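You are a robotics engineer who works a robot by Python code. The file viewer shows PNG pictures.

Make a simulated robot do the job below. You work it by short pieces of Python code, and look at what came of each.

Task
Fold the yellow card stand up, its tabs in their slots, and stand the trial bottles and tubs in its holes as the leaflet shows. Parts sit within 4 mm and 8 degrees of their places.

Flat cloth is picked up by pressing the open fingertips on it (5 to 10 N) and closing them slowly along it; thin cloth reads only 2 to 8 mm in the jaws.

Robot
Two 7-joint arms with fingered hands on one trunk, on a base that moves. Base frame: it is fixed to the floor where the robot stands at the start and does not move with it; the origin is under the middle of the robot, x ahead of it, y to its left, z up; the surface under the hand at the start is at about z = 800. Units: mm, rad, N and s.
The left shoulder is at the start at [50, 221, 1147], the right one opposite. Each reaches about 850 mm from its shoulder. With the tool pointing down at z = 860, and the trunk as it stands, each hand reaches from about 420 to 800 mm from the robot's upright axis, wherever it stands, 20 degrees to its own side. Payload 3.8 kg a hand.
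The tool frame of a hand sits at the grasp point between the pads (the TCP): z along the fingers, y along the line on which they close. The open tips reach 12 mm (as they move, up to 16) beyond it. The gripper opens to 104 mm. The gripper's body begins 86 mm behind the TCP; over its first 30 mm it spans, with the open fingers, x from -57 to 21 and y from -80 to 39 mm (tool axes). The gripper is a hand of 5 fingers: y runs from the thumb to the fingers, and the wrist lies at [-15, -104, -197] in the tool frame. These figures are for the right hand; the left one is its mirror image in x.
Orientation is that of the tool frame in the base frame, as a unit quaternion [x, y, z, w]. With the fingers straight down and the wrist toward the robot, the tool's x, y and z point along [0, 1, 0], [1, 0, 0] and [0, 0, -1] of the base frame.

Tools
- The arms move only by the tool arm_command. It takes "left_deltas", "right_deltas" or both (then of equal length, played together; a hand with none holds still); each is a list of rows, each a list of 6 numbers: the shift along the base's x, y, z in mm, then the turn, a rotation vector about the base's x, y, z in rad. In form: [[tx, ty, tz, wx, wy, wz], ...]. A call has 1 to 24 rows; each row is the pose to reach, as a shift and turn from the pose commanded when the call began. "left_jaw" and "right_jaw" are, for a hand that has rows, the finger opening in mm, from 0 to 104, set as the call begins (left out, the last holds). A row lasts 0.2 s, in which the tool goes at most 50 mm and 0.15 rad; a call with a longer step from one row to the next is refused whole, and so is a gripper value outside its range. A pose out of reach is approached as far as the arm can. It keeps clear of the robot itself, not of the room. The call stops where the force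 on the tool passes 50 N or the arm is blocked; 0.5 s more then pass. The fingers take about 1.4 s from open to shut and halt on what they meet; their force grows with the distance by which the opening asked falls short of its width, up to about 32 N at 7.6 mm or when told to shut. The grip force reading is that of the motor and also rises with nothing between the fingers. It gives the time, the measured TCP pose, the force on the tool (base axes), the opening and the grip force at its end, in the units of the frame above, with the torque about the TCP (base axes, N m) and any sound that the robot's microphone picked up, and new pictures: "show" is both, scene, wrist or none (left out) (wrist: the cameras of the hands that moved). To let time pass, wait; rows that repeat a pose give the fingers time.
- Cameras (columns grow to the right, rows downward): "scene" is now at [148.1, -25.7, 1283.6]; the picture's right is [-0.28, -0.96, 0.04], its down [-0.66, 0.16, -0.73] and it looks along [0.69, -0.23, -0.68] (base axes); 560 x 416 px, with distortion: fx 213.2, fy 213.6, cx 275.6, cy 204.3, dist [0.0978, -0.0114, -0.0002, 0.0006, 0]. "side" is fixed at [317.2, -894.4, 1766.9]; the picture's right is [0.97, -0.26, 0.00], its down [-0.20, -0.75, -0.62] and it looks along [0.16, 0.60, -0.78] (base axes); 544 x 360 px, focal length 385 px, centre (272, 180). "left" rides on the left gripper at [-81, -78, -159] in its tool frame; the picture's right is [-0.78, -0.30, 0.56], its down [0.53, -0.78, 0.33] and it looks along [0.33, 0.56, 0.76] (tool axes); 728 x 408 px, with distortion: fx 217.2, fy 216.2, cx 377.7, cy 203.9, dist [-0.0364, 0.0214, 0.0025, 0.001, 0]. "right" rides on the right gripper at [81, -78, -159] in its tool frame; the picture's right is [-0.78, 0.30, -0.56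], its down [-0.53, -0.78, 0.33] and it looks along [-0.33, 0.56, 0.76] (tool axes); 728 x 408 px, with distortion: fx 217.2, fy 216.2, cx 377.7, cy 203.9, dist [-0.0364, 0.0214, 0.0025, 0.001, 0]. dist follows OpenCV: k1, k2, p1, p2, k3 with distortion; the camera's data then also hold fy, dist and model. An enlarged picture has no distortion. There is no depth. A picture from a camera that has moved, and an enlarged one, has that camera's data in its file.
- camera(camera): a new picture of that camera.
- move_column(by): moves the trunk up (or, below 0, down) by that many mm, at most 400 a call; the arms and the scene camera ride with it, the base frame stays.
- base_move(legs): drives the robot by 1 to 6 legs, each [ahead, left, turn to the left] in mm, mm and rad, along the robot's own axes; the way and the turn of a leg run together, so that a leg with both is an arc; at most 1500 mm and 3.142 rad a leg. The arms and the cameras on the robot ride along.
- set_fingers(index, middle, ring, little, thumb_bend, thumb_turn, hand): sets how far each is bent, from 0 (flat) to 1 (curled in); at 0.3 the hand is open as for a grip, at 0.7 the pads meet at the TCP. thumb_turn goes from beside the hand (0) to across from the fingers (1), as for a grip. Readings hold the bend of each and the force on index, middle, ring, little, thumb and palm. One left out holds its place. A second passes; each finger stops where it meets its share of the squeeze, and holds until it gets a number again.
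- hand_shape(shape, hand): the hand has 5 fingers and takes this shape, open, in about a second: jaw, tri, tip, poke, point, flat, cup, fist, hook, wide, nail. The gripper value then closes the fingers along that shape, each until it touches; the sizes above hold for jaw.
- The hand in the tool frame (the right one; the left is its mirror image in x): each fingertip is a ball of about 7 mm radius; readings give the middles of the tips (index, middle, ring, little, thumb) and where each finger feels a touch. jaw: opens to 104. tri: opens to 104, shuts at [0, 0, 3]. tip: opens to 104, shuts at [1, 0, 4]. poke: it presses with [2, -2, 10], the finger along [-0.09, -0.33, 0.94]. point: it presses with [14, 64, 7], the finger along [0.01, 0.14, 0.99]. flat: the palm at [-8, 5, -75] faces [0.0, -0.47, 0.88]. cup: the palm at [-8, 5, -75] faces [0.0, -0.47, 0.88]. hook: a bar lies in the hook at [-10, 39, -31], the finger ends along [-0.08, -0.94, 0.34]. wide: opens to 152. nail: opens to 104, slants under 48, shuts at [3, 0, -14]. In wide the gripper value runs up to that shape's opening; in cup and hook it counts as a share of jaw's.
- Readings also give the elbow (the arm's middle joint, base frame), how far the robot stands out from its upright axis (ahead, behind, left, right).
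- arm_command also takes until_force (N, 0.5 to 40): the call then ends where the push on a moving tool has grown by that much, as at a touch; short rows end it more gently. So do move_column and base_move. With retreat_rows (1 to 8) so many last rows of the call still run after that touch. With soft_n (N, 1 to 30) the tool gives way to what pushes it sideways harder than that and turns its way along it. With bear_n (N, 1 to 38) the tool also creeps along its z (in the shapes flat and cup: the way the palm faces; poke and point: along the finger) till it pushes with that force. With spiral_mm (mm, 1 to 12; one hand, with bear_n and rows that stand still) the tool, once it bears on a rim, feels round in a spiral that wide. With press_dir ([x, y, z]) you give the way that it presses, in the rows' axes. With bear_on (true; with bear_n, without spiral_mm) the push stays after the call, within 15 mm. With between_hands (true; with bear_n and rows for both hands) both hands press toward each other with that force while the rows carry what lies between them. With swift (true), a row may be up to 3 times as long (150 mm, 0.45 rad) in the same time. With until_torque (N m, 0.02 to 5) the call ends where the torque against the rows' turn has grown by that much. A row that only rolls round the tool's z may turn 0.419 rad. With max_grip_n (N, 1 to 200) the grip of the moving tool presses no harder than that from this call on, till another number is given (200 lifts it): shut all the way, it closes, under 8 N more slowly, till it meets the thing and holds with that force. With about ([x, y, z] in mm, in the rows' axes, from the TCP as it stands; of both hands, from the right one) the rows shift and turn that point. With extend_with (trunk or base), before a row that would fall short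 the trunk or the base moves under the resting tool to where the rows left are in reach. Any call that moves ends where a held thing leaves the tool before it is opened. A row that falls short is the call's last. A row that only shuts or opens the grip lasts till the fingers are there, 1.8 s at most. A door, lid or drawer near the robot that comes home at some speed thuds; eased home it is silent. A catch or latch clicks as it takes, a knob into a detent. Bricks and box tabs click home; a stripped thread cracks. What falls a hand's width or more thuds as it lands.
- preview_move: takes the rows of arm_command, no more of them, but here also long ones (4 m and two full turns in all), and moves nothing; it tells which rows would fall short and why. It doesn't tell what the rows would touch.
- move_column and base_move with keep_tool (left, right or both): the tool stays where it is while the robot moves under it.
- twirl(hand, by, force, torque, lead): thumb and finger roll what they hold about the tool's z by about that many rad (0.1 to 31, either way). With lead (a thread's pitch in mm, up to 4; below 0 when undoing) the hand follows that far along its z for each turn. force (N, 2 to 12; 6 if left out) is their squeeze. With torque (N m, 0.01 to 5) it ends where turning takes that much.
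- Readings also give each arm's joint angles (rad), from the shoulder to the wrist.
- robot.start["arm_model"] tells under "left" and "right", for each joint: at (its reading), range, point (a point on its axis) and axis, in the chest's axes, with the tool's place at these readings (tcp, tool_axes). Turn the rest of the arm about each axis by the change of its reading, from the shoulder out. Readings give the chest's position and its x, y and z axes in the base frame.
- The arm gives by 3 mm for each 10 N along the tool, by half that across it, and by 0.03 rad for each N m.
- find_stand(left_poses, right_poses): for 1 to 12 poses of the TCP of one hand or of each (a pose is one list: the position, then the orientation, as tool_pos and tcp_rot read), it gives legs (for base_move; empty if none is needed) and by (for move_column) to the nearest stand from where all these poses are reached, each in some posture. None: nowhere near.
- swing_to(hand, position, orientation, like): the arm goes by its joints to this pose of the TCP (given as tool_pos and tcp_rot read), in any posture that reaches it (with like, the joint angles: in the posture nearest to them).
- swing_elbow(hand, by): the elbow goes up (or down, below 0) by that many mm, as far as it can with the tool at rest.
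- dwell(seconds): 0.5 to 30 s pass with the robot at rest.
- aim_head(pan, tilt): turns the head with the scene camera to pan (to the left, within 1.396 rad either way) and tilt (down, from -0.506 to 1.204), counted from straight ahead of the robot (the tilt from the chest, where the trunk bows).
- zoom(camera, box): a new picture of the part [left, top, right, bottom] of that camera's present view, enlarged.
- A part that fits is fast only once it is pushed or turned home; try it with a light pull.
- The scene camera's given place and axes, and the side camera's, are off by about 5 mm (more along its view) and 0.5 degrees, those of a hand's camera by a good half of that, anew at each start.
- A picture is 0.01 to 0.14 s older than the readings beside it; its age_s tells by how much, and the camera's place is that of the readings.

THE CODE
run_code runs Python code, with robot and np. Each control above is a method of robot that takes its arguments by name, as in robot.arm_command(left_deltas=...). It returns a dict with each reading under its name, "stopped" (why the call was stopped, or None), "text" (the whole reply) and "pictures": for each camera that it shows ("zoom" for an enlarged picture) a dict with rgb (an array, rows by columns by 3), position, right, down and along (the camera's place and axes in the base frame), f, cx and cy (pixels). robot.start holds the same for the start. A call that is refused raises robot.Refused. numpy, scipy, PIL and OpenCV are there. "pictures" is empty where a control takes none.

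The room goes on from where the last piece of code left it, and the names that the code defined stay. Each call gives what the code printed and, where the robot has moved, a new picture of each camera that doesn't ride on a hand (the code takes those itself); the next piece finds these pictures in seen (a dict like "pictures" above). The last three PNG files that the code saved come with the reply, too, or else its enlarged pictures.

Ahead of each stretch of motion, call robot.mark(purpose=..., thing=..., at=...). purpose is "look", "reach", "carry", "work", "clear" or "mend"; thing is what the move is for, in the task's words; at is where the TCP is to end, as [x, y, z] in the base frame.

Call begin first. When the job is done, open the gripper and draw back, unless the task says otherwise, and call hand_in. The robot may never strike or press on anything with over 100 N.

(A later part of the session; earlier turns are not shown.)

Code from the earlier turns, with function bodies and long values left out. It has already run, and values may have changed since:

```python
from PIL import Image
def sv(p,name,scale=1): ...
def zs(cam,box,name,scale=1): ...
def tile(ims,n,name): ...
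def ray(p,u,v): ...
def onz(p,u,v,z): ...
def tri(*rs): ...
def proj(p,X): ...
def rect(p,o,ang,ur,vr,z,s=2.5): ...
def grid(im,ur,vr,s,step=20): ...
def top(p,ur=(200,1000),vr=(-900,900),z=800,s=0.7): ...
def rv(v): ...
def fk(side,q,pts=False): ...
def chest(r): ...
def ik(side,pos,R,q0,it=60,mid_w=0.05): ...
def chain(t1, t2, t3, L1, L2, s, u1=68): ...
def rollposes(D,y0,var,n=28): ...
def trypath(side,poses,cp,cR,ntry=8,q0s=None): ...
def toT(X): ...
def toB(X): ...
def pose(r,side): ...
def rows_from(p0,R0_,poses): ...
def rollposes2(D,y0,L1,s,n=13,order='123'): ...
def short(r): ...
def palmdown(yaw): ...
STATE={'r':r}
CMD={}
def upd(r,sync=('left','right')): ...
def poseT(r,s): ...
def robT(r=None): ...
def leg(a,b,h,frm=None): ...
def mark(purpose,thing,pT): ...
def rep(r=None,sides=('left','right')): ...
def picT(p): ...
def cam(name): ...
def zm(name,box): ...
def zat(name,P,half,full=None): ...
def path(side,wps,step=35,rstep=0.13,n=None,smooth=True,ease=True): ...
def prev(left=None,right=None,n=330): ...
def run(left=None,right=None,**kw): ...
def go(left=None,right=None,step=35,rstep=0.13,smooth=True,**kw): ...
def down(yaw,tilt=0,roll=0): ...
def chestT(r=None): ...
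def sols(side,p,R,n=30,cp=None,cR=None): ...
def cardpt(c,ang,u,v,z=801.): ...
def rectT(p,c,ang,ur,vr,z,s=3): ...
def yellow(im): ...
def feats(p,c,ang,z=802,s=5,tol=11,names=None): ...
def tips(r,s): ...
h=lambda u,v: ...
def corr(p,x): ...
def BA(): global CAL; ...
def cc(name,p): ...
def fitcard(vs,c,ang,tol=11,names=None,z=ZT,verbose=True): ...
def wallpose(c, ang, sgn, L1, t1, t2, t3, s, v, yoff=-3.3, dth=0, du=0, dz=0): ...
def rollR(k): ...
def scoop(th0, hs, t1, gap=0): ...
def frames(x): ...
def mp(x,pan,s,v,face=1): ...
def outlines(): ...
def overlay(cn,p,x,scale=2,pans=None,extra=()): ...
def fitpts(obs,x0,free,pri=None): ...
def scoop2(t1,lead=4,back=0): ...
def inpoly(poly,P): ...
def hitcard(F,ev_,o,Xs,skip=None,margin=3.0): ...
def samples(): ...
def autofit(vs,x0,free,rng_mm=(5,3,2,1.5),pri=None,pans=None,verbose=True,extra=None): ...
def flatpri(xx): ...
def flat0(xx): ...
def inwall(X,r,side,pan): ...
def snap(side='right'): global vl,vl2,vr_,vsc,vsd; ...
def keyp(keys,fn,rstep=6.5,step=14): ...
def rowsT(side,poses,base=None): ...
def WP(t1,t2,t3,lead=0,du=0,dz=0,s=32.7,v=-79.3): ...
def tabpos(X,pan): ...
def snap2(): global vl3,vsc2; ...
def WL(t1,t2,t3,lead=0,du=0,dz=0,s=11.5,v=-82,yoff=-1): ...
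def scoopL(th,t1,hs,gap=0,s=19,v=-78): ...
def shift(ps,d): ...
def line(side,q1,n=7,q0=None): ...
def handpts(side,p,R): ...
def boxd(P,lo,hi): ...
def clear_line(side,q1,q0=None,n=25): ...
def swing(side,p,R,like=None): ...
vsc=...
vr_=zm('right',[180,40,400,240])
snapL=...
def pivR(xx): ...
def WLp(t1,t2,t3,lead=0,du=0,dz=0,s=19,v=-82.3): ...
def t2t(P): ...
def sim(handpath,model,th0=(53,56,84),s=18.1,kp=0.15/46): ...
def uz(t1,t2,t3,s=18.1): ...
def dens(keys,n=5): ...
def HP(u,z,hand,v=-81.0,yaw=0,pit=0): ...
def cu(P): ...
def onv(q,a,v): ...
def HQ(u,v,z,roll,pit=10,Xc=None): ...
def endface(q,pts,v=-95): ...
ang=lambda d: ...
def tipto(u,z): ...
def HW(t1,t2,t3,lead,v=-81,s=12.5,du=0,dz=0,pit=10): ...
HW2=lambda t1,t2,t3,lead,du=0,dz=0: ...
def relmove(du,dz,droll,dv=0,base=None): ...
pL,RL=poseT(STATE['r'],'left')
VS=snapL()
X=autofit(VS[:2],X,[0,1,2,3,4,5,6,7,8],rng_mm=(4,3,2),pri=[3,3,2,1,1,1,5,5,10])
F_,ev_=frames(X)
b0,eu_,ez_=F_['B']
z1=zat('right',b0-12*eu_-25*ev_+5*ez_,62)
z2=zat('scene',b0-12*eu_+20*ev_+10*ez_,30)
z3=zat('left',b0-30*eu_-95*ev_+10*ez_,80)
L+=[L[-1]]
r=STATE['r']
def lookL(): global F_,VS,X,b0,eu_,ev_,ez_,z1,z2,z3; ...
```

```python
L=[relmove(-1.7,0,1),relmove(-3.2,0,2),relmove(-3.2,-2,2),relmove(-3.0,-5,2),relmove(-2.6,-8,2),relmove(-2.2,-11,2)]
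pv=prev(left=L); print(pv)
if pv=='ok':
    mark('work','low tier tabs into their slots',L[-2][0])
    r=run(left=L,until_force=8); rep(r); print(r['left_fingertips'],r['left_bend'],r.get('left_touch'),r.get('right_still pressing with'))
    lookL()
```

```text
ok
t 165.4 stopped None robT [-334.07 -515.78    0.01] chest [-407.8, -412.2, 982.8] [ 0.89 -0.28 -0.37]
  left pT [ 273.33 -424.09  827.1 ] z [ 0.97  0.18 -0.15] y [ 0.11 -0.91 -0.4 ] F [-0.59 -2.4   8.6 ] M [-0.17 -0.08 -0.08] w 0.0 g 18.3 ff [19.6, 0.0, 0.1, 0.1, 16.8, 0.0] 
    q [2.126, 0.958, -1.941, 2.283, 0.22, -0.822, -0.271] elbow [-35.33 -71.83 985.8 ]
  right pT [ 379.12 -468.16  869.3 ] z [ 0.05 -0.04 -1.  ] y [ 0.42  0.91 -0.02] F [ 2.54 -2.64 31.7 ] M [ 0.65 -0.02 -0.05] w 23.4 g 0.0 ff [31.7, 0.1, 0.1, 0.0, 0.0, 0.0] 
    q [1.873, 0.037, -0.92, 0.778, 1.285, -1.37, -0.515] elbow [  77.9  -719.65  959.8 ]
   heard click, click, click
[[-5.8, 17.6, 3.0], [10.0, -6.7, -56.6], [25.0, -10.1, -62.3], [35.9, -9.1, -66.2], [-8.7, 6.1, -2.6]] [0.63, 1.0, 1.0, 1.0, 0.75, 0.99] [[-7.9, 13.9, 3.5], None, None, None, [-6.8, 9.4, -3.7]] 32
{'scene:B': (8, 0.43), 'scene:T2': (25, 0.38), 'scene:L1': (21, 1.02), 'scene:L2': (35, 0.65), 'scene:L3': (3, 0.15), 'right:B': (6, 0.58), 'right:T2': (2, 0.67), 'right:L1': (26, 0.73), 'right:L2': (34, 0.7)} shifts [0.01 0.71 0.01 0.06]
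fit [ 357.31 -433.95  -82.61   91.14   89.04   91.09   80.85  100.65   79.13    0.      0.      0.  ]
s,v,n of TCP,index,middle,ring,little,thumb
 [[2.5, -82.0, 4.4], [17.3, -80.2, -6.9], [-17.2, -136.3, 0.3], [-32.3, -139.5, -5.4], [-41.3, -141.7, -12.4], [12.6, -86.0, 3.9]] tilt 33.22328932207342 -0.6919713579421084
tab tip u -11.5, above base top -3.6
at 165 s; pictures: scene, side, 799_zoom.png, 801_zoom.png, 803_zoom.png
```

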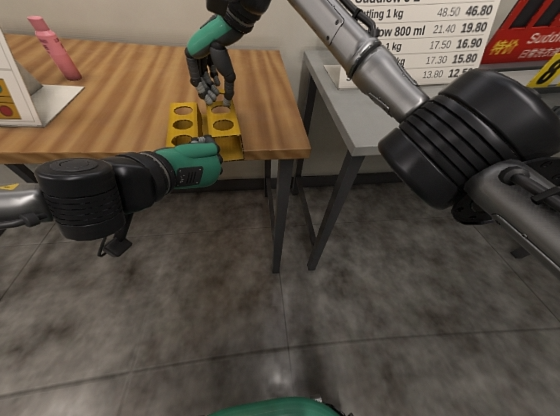

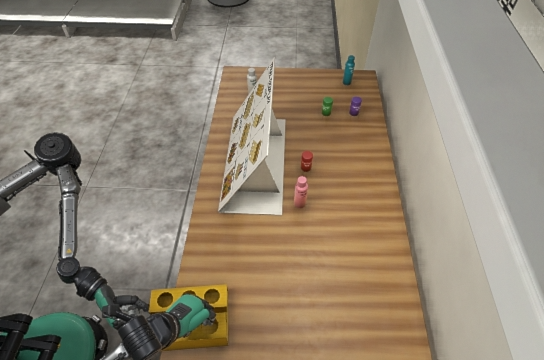

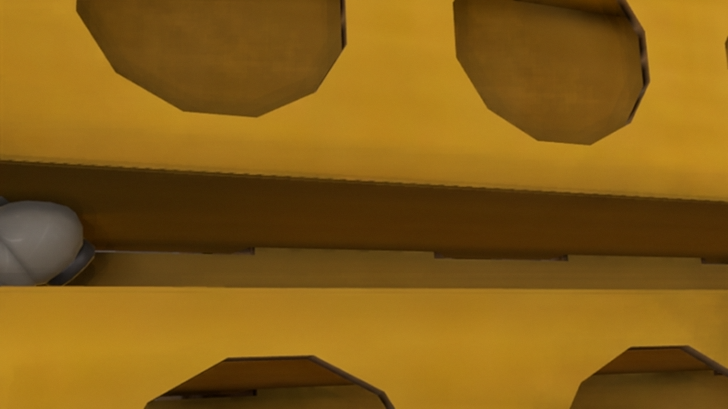

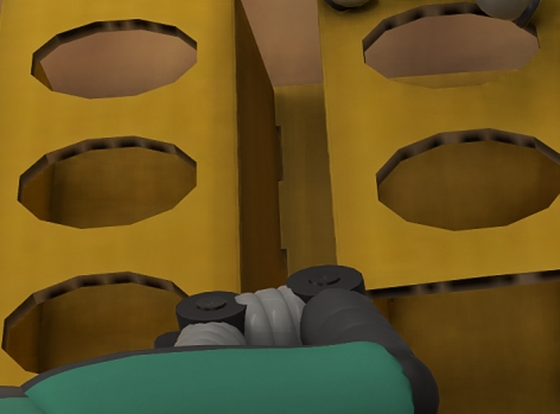

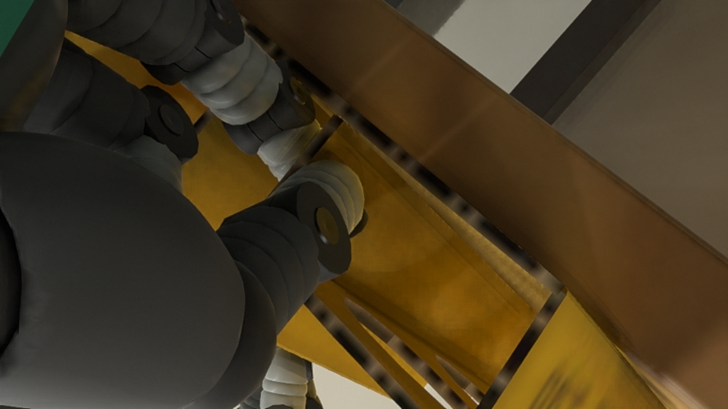

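```python
r=STATE['r']; ft=np.array(r['left_fingertips']); PC=(ft[0]+ft[4])/2
pL,RL=poseT(r,'left'); print(PC,cu(pL+RL@PC),pL-CMD['left'][0])
L=[relmove(2.5*k/5,4.5*k/5,-29*k/5) for k in range(1,6)]
pv=prev(left=L); print(pv)
if pv=='ok':
    mark('clear','low tier of the card stand',L[-1][0])
    r=run(left=L); rep(r); print(r['left_fingertips'],r['left_bend'],r.get('left_touch'),r.get('right_still pressing with'))
    lookL()
    print([cu(P).round(1) for P in tips(STATE['r'],'left')[[0,4]]],cu(poseT(r,'left')[0]))
```

```text
[-7.25 11.85  0.2 ] [-12.66 -83.09  13.64] [-1.18 -0.63  1.8 ]
ok
t 166.8 stopped None robT [-334.19 -515.71    0.01] chest [-407.1, -411.4, 980.6] [ 0.89 -0.28 -0.37]
  left pT [ 273.96 -419.89  821.7 ] z [ 0.98  0.1  -0.17] y [ 0.11 -0.99  0.08] F [-3.81  2.65 -0.3 ] M [ 0.    0.   -0.15] w 0.0 g 15.2 ff [14.2, 0.0, 0.0, 0.0, 16.6, 0.1] 
    q [1.733, 1.103, -1.703, 2.271, -0.389, -0.641, 0.354] elbow [-68.91 -45.52 930.9 ]
  right pT [ 379.54 -467.5   869.4 ] z [ 0.05 -0.04 -1.  ] y [ 0.42  0.91 -0.02] F [ 2.68 -1.44 32.1 ] M [ 0.64 -0.01 -0.03] w 22.8 g 0.0 ff [32.2, 0.1, 0.0, 0.0, 0.0, 0.0] 
    q [1.874, 0.037, -0.92, 0.778, 1.285, -1.372, -0.513] elbow [  77.9  -719.65  962.2 ]
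[[-7.3, 17.4, 2.7], [10.0, -6.7, -56.6], [25.0, -10.1, -62.3], [35.9, -9.1, -66.2], [-6.9, 4.8, -4.0]] [0.63, 1.0, 1.0, 1.0, 0.75, 1.0] [[-6.8, 12.5, 2.8], None, None, None, [-7.0, 9.9, -3.5]] 32
{'scene:B': (10, 0.3), 'scene:T2': (31, 0.41), 'scene:L1': (22, 0.1), 'scene:L2': (13, 0.38), 'scene:L3': (3, 0.39), 'right:B': (7, 0.43), 'right:T2': (2, 0.49), 'right:L1': (24, 0.79), 'right:L2': (34, 0.66), 'right:L3': (1, 0.45)} shifts [ 1.15  0.75  0.03 -0.29]
fit [ 357.34 -433.28  -82.61   91.39   88.37   91.09   79.3   101.99   76.82    0.      0.      0.  ]
s,v,n of TCP,index,middle,ring,little,thumb
 [[7.1, -81.0, 8.2], [16.9, -79.8, -8.0], [-13.2, -134.9, 13.3], [-29.3, -137.9, 14.6], [-40.5, -140.0, 12.2], [13.8, -86.2, 4.4]] tilt 7.549495130081721 -1.0088529665164632
tab tip u -11.0, above base top -3.3
[array([ -6. , -79.8,  13.3]), array([-18.8, -86.2,  13.9])] [-24.   -80.96  19.6 ]
at 167 s; pictures: scene, side, 812_zoom.png, 814_zoom.png, 816_zoom.png
```

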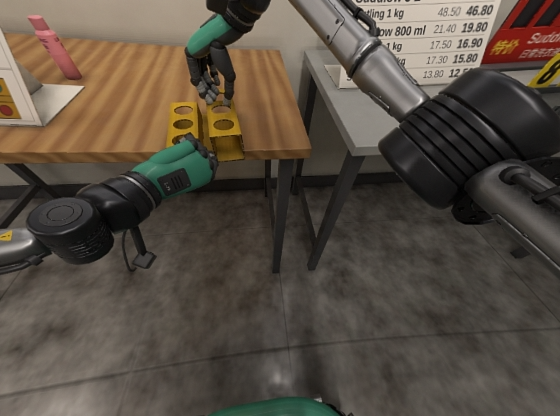

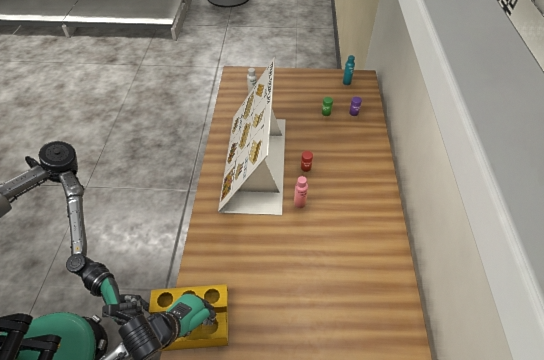

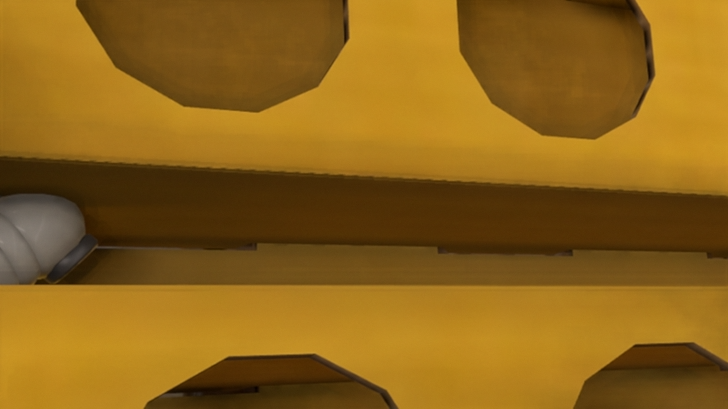

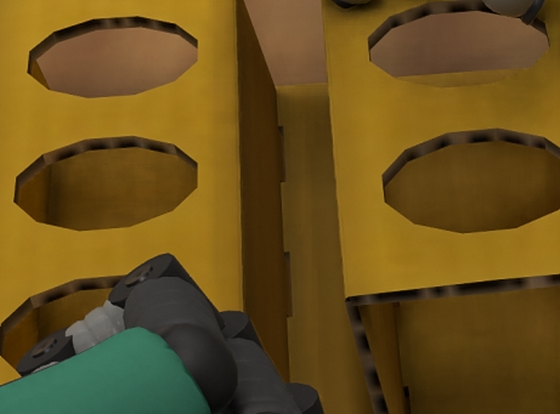

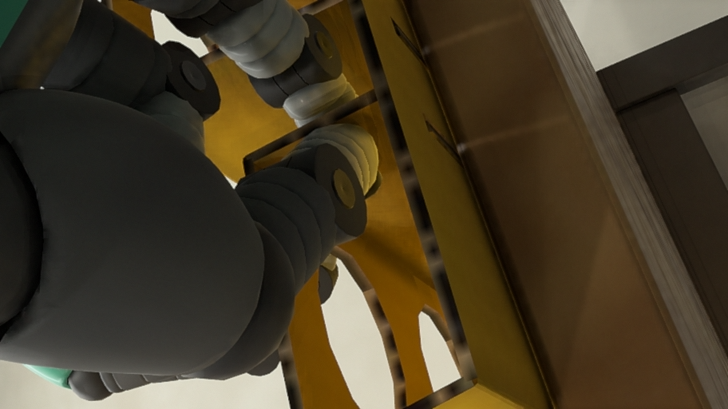

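```python
r=robot.set_fingers(hand='left',index=0.62,thumb_bend=0.70,thumb_turn=0.97); STATE['r']=r; rep(r); print(r['left_fingertips'],r['left_bend'],r.get('left_touch'),r.get('right_still pressing with'))
lookL()
print([cu(P).round(1) for P in tips(STATE['r'],'left')[[0,4]]],cu(poseT(r,'left')[0]))
```

```text
t 168.1 stopped None robT [-334.07 -515.78    0.01] chest [-407.1, -411.7, 980.7] [ 0.89 -0.28 -0.37]
  left pT [ 275.64 -419.24  821.4 ] z [ 0.98  0.1  -0.16] y [ 0.11 -0.99  0.08] F [-2.27  0.84  0.8 ] M [ 0.    0.02 -0.09] w 7.6 g 1.2 ff [2.6, 0.1, 0.0, 0.1, 0.0, 0.0] 
    q [1.731, 1.101, -1.703, 2.269, -0.391, -0.642, 0.353] elbow [-71.34 -45.47 926.9 ]
  right pT [ 379.32 -467.78  869.4 ] z [ 0.05 -0.04 -1.  ] y [ 0.42  0.91 -0.02] F [ 1.1  -1.43 32.7 ] M [ 0.69 -0.02 -0.04] w 22.9 g 0.1 ff [32.3, 0.0, 0.0, 0.0, 0.1, 0.0] 
    q [1.874, 0.037, -0.92, 0.778, 1.285, -1.372, -0.515] elbow [  77.9  -719.65  962.2 ]
[[-7.4, 18.6, 4.3], [10.0, -6.7, -56.6], [25.0, -10.1, -62.3], [35.9, -9.1, -66.2], [-6.1, -3.9, 0.8]] [0.61, 1.0, 1.0, 1.0, 0.75, 0.99] [[-8.2, 35.2, -9.8], None, None, None, None] 32
{'scene:B': (8, 0.51), 'scene:T2': (31, 0.48), 'scene:L1': (22, 0.16), 'scene:L2': (21, 0.68), 'scene:L3': (3, 0.54), 'right:B': (6, 0.57), 'right:T2': (1, 0.96), 'right:T3': (1, 0.02), 'right:L1': (7, 1.14), 'right:L2': (35, 0.2), 'right:L3': (1, 1.23)} shifts [ 0.54  0.64  0.14 -0.42]
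fit [ 357.39 -434.01  -82.61   91.41   88.59   91.     79.56  101.98   77.71    0.      0.      0.  ]
s,v,n of TCP,index,middle,ring,little,thumb
 [[7.1, -79.2, 9.4], [17.1, -76.5, -8.3], [-13.0, -133.2, 14.9], [-29.0, -136.2, 16.6], [-40.2, -138.3, 14.4], [12.7, -79.3, 13.9]] tilt 6.327855850304742 -1.0869699405559146
tab tip u -11.5, above base top -3.6
[array([ -5.9, -76.5,  12.7]), array([-28.6, -79.3,  12.9])] [-25.16 -79.17  19.3 ]
at 168 s; pictures: scene, side, 824_zoom.png, 826_zoom.png, 828_zoom.png
```

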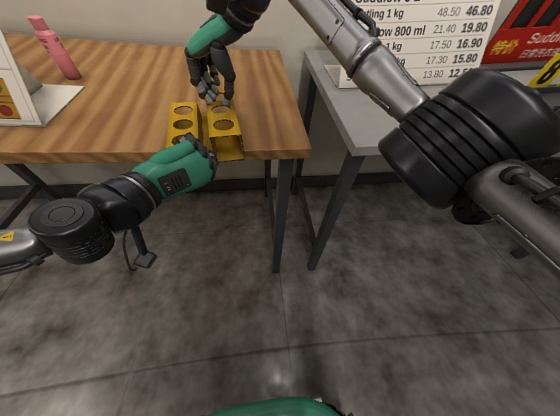

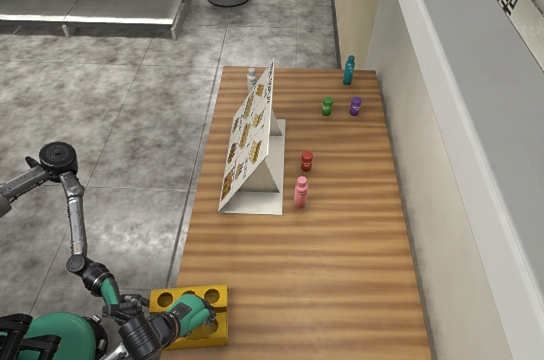

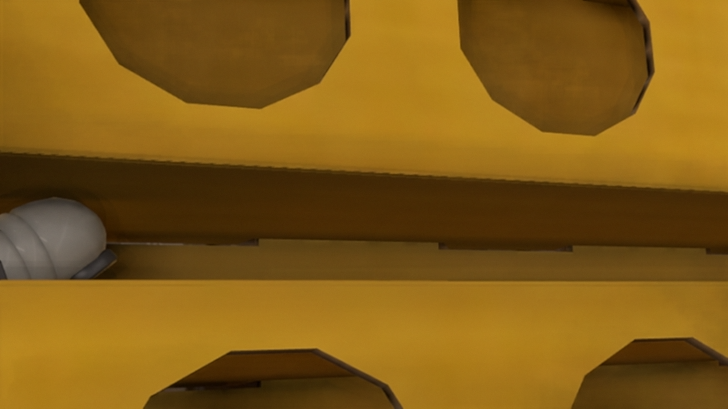

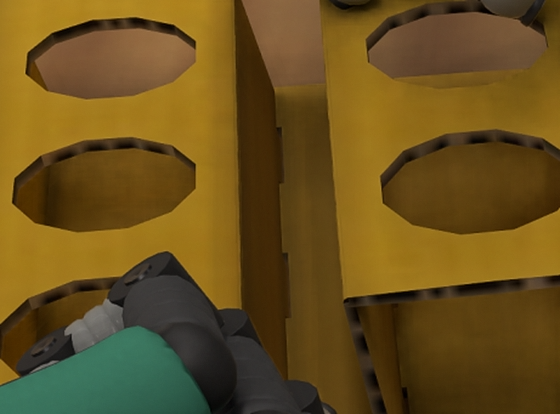

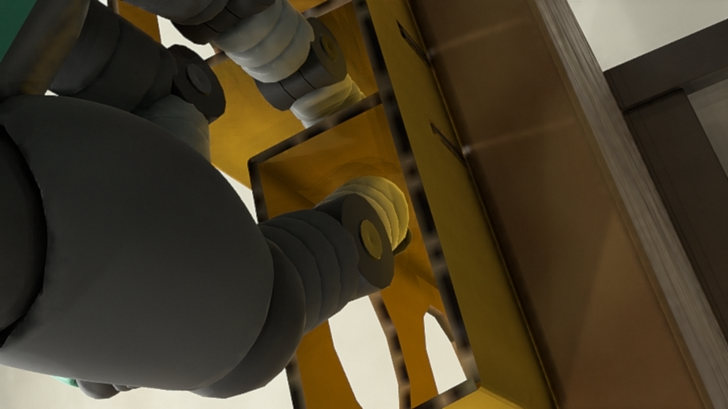

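```python
CMD['left']=poseT(STATE['r'],'left')
W=[HQ(-25.2,-95,21.5,265,9.5),HQ(-27,-113,24,265.5,9),HQ(-52,-124,28,267,6),HQ(-107,-122,32,270,4),HQ(-130,-95,34,270,4),HQ(-129,-20,34,270,4),HQ(-124,48,33,270,4)]
L=path('left',W,step=28)
pv=prev(left=L+[HQ(-92,48,32,270,4)]); print(len(L),pv)
print([cu(p).round(0).tolist() for p,R in L])
if pv=='ok':
    mark('reach','outer wall of the low tier',L[-1][0])
    r=run(left=L); rep(r); print(r['left_fingertips'],r['left_bend'],r.get('left_touch'),r.get('right_still pressing with'))
    print(cu(poseT(r,'left')[0]))
    VS=snapL(); sv(vsc,'a.png',2); sv(vr_,'b.png',2)
```

```text
11 ok
[[-26.0, -107.0, 23.0], [-43.0, -123.0, 27.0], [-71.0, -124.0, 30.0], [-98.0, -123.0, 31.0], [-121.0, -112.0, 33.0], [-131.0, -88.0, 34.0], [-131.0, -61.0, 34.0], [-130.0, -33.0, 34.0], [-128.0, -6.0, 34.0], [-126.0, 21.0, 34.0], [-124.0, 48.0, 33.0]]
t 170.9 stopped None robT [-334.07 -515.78    0.01] chest [-406.5, -410.8, 984.3] [ 0.89 -0.28 -0.37]
  left pT [ 388.2  -305.49  834.8 ] z [ 0.99  0.13 -0.07] y [ 0.14 -0.99  0.01] F [-0.16 -0.79  0.7 ] M [-0.03 -0.01  0.02] w 11.5 g 0.1 ff [0.0, 0.1, 0.0, 0.1, 0.1, 0.1] 
    q [1.688, 1.136, -1.564, 1.838, -0.778, -0.236, 0.682] elbow [-77.88 -40.87 926.5 ]
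  right pT [ 379.22 -467.49  869.1 ] z [ 0.04 -0.04 -1.  ] y [ 0.42  0.91 -0.01] F [ 1.7  -1.34 32.6 ] M [0.66 0.01 0.  ] w 23.4 g 0.0 ff [31.7, 0.0, 0.1, 0.1, 0.0, 0.0] 
    q [1.871, 0.035, -0.92, 0.775, 1.286, -1.37, -0.517] elbow [  75.35 -722.16  962.5 ]
[[-6.3, 18.6, 4.1], [10.0, -6.7, -56.6], [25.0, -10.1, -62.3], [35.9, -9.1, -66.2], [-3.9, -8.8, 3.0]] [0.62, 1.0, 1.0, 1.0, 0.69, 1.0] None 32
[-123.49   47.08   32.7 ]
at 171 s; pictures: scene, side, a.png, b.png
```

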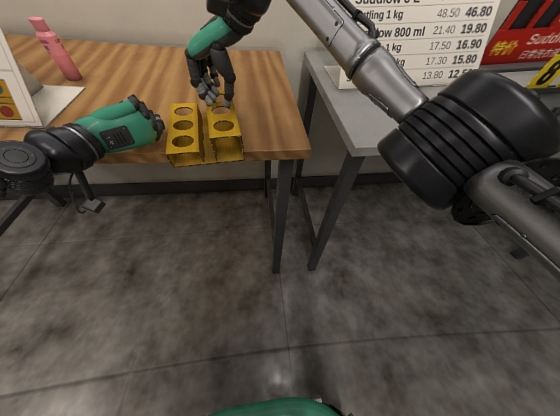

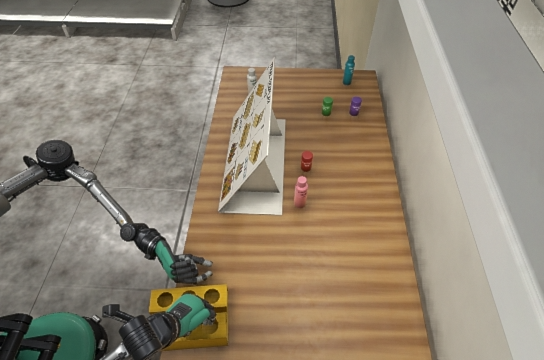

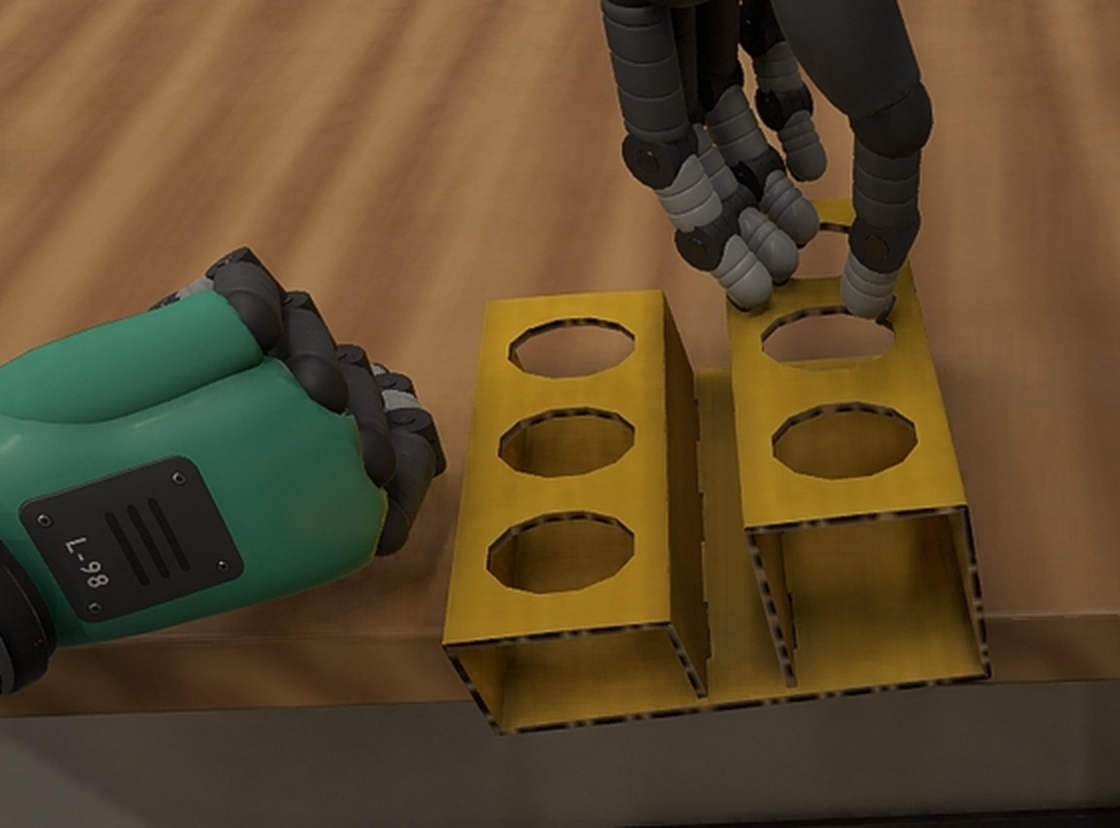

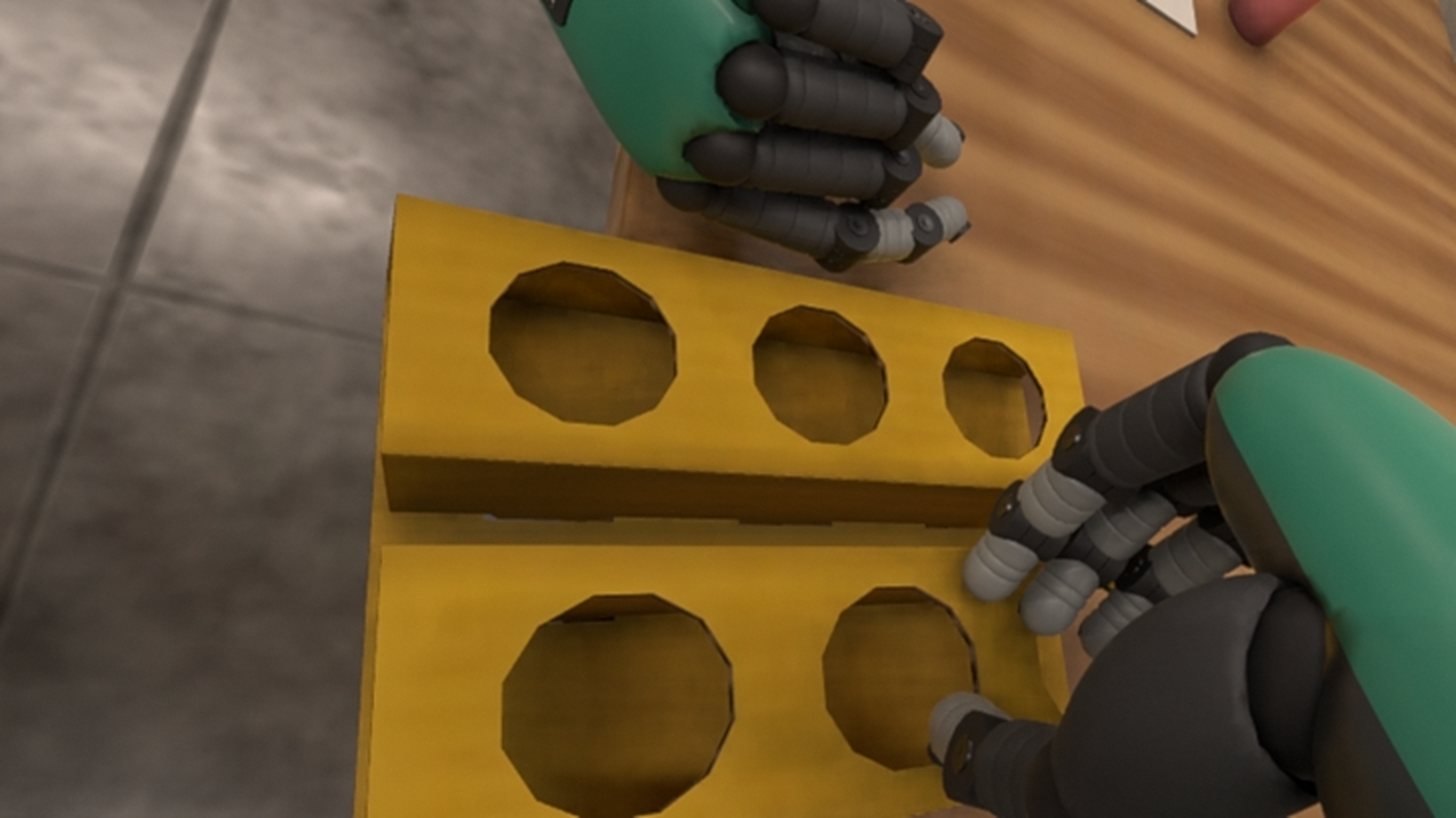

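```python
q=cc('scene',vsc)
P=endface(q,dict(c4=(501,731),c5=(447,646),c6=(668,626),sh=(703,694),ti=(750,532),to=(964,509),bo=(987,676)))
print(ang(P['c5']-P['c4']),ang(P['c6']-P['c5']),ang(P['sh']-P['c6']),'tall',ang(P['to']-P['bo']))
L=[HQ(u,48,32,270,4) for u in (-116,-110,-104,-98)]
pv=prev(left=L); print(pv)
if pv=='ok':
    mark('work','square the low tier',L[-1][0])
    r=run(left=L,until_force=14); rep(r); print(r['left_fingertips'],r['left_bend'],r.get('left_touch'),r.get('right_still pressing with'))
    print(cu(poseT(r,'left')[0]))
    VS=snapL(); sv(vsc,'a.png',2); sv(vr_,'b.png',2)
```

```text
{'c4': [-66.6, -1.0], 'c5': [-71.3, 28.5], 'c6': [-15.5, 27.7], 'sh': [-11.7, 1.6], 'ti': [10.8, 53.8], 'to': [66.3, 54.7], 'bo': [68.5, -1.0]}
81.13448254353406 180.90045654641486 261.67244827242087 tall 87.73911390296334
ok
STOPPED stopped in row 4 (left hand): the force on the tool changed by as much as was asked; the commanded pose now lies on the row's line, as far along as the tool got
t 172.5 stopped stopped in row 4 (left hand): the force on the tool changed by as much as was asked; the commanded pose now lies on the row's line, as far along as the tool got robT [-334.1  -515.68    0.01] chest [-404.8, -409.8, 980.8] [ 0.89 -0.28 -0.37]
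  left pT [ 391.49 -313.99  834.8 ] z [ 0.99  0.13 -0.07] y [ 0.13 -0.99  0.  ] F [-0.55 11.07 -0.7 ] M [ 0.1  -0.04 -0.34] w 14.8 g 5.5 ff [11.2, 0.0, 0.0, 0.0, 0.0, 0.1] 
    q [1.768, 1.112, -1.646, 1.836, -0.752, -0.265, 0.681] elbow [-74.25 -45.58 933.9 ]
  right pT [ 379.86 -467.18  869.  ] z [ 0.05 -0.04 -1.  ] y [ 0.42  0.91 -0.02] F [ 2.78 -4.04 32.6 ] M [ 0.59 -0.01 -0.04] w 22.9 g 0.0 ff [32.8, 0.0, 0.0, 0.0, 0.0, 0.0] 
    q [1.88, 0.037, -0.92, 0.78, 1.285, -1.375, -0.511] elbow [  77.25 -722.18  960.7 ]
[[-5.5, 20.9, 5.5], [10.0, -6.7, -56.6], [25.0, -10.1, -62.3], [35.9, -9.1, -66.2], [-3.9, -8.8, 3.0]] [0.58, 1.0, 1.0, 1.0, 0.69, 1.0] [[-8.0, 43.7, -35.1], None, None, None, None] 32
[-114.64   49.25   32.7 ]
at 172 s; pictures: scene, side, a.png, b.png
```

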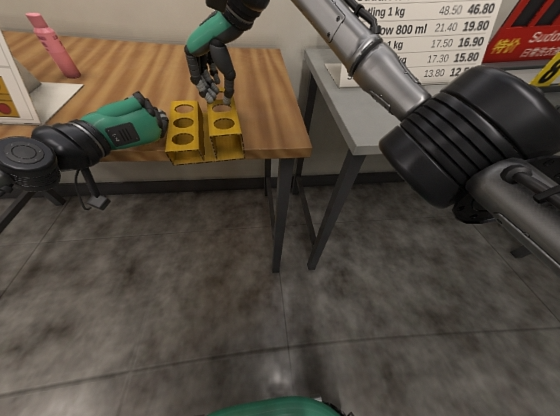

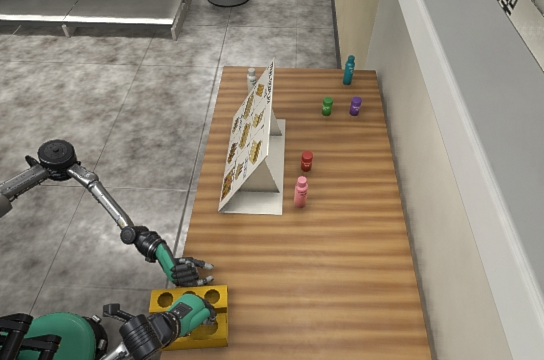

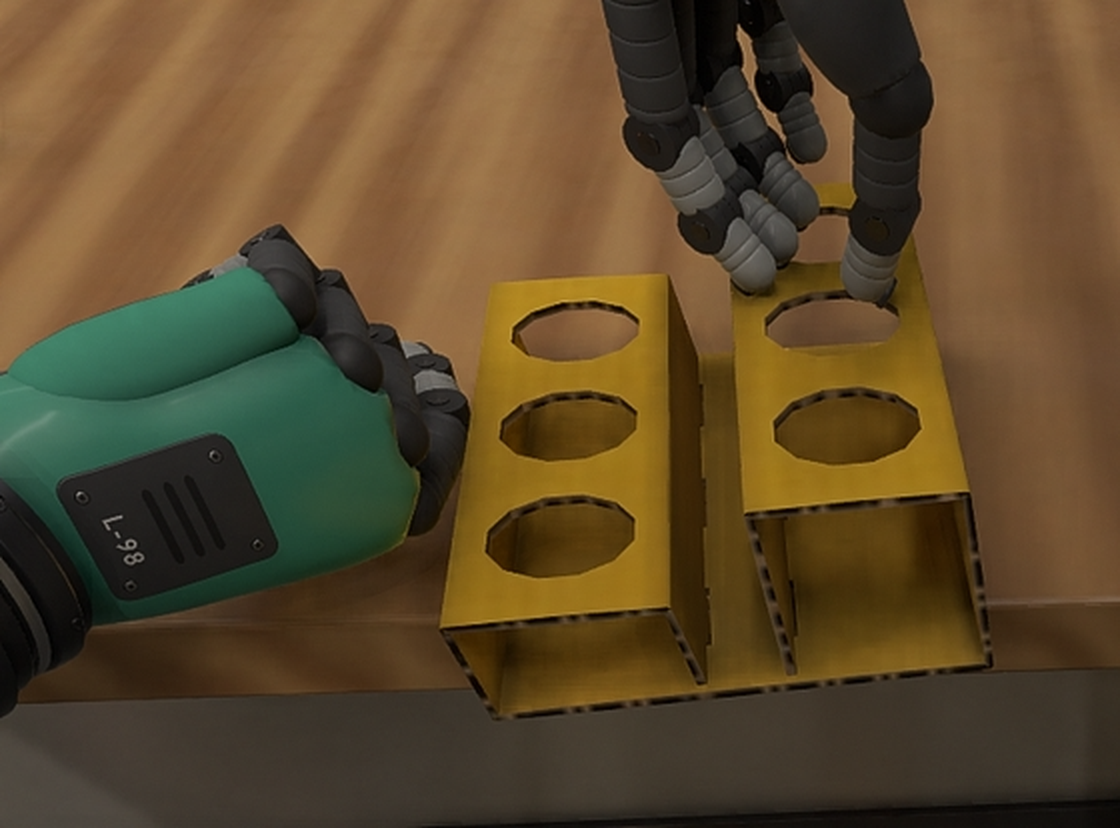

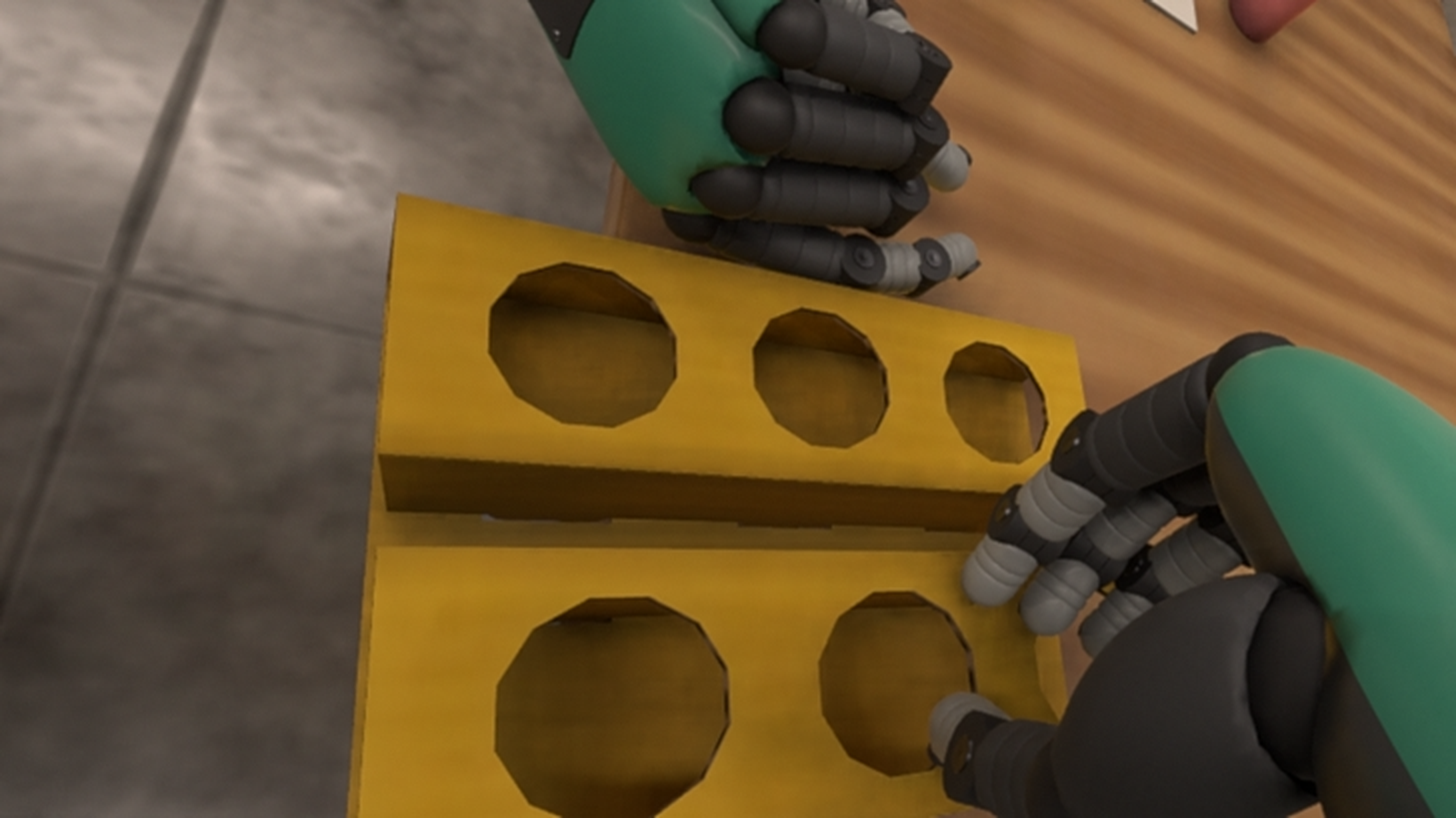

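```python
q=cc('scene',vsc)
P=endface(q,dict(c4=(497,716),c5=(444,631),c6=(667,611),sh=(702,681),ti=(748,517),to=(966,496),bo=(988,664)))
print(ang(P['c5']-P['c4']),ang(P['c6']-P['c5']),ang(P['sh']-P['c6']),'tall',ang(P['to']-P['bo']))
mark('work','hold the card stand down',poseT(STATE['r'],'right')[0])
r=robot.arm_command(right_deltas=[[0]*6]*3,bear_n=38,bear_on=True,press_dir=[0,0,-1]); upd(r,('right',)); rep(r); print(r.get('right_still pressing with'))
pc_,Rc_=CMD['left']
L=[(pc_+k*3*eu_+0.3*k*ez_,Rc_) for k in range(1,6)]
pv=prev(left=L); print(pv)
if pv=='ok':
    mark('work','square the low tier',L[-1][0])
    r=run(left=L,until_force=8); rep(r); print(r['left_fingertips'],r['left_bend'],r.get('left_touch'),r.get('right_still pressing with'))
    print(cu(poseT(r,'left')[0]))
    VS=snapL(); sv(vsc,'a.png',2); sv(vr_,'b.png',2)
```

```text
{'c4': [-66.8, -0.2], 'c5': [-71.1, 28.8], 'c6': [-15.5, 28.0], 'sh': [-11.8, 1.7], 'ti': [10.2, 53.8], 'to': [66.1, 54.1], 'bo': [68.1, -1.1]}
81.49494997799346 180.78766266335666 262.05571777106184 tall 87.91034647347907
t 173.6 stopped None robT [-334.1  -515.68    0.01] chest [-405.2, -410.0, 980.8] [ 0.89 -0.28 -0.37]
  left pT [ 391.2 -314.4  834.4] z [ 0.99  0.13 -0.07] y [ 0.14 -0.99  0.  ] F [ 0.58  9.86 -2.6 ] M [ 0.17 -0.1  -0.23] w 13.6 g 5.0 ff [9.7, 0.0, 0.1, 0.0, 0.1, 0.1] 
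    q [1.773, 1.11, -1.653, 1.838, -0.745, -0.272, 0.674] elbow [-71.33 -44.52 937.9 ]
  right pT [ 380.84 -467.28  869.7 ] z [ 0.05 -0.04 -1.  ] y [ 0.42  0.91 -0.02] F [ 1.97 -3.46 38.1 ] M [ 0.68 -0.02 -0.03] w 24.3 g 0.0 ff [36.5, 1.4, 0.0, 0.0, 0.0, 0.0] 
    q [1.874, 0.038, -0.916, 0.784, 1.285, -1.372, -0.513] elbow [  77.1  -721.07  960.3 ]
38
ok
STOPPED stopped in row 5 (left hand): the force on the tool changed by as much as was asked; the commanded pose now lies on the row's line, as far along as the tool got
t 175.1 stopped stopped in row 5 (left hand): the force on the tool changed by as much as was asked; the commanded pose now lies on the row's line, as far along as the tool got robT [-334.07 -515.78    0.01] chest [-405.9, -410.8, 980.4] [ 0.89 -0.28 -0.37]
  left pT [ 391.45 -314.53  834.7 ] z [ 0.99  0.13 -0.06] y [ 0.13 -0.99 -0.  ] F [-2.94 12.92 -4.2 ] M [ 0.24 -0.08 -0.49] w 9.0 g 6.6 ff [13.4, 0.1, 0.1, 0.0, 0.0, 0.0] 
    q [1.763, 1.11, -1.639, 1.834, -0.75, -0.26, 0.67] elbow [-71.09 -45.28 932.5 ]
  right pT [ 379.86 -467.5   870.  ] z [ 0.05 -0.04 -1.  ] y [ 0.42  0.91 -0.02] F [ 2.44 -3.94 38.2 ] M [ 0.64  0.03 -0.04] w 23.4 g 0.1 ff [37.3, 0.1, 0.0, 0.0, 0.1, 0.0] 
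    q [1.876, 0.04, -0.916, 0.784, 1.285, -1.372, -0.513] elbow [  78.95 -723.2   958.7 ]
[[-4.5, 15.3, 2.2], [10.0, -6.7, -56.6], [25.0, -10.1, -62.3], [35.9, -9.1, -66.2], [-3.9, -8.8, 3.0]] [0.66, 1.0, 1.0, 1.0, 0.69, 1.0] [[-7.4, 43.1, -34.7], None, None, None, None] 38
[-114.11   49.15   32.6 ]
at 175 s; pictures: scene, side, a.png, b.png
```

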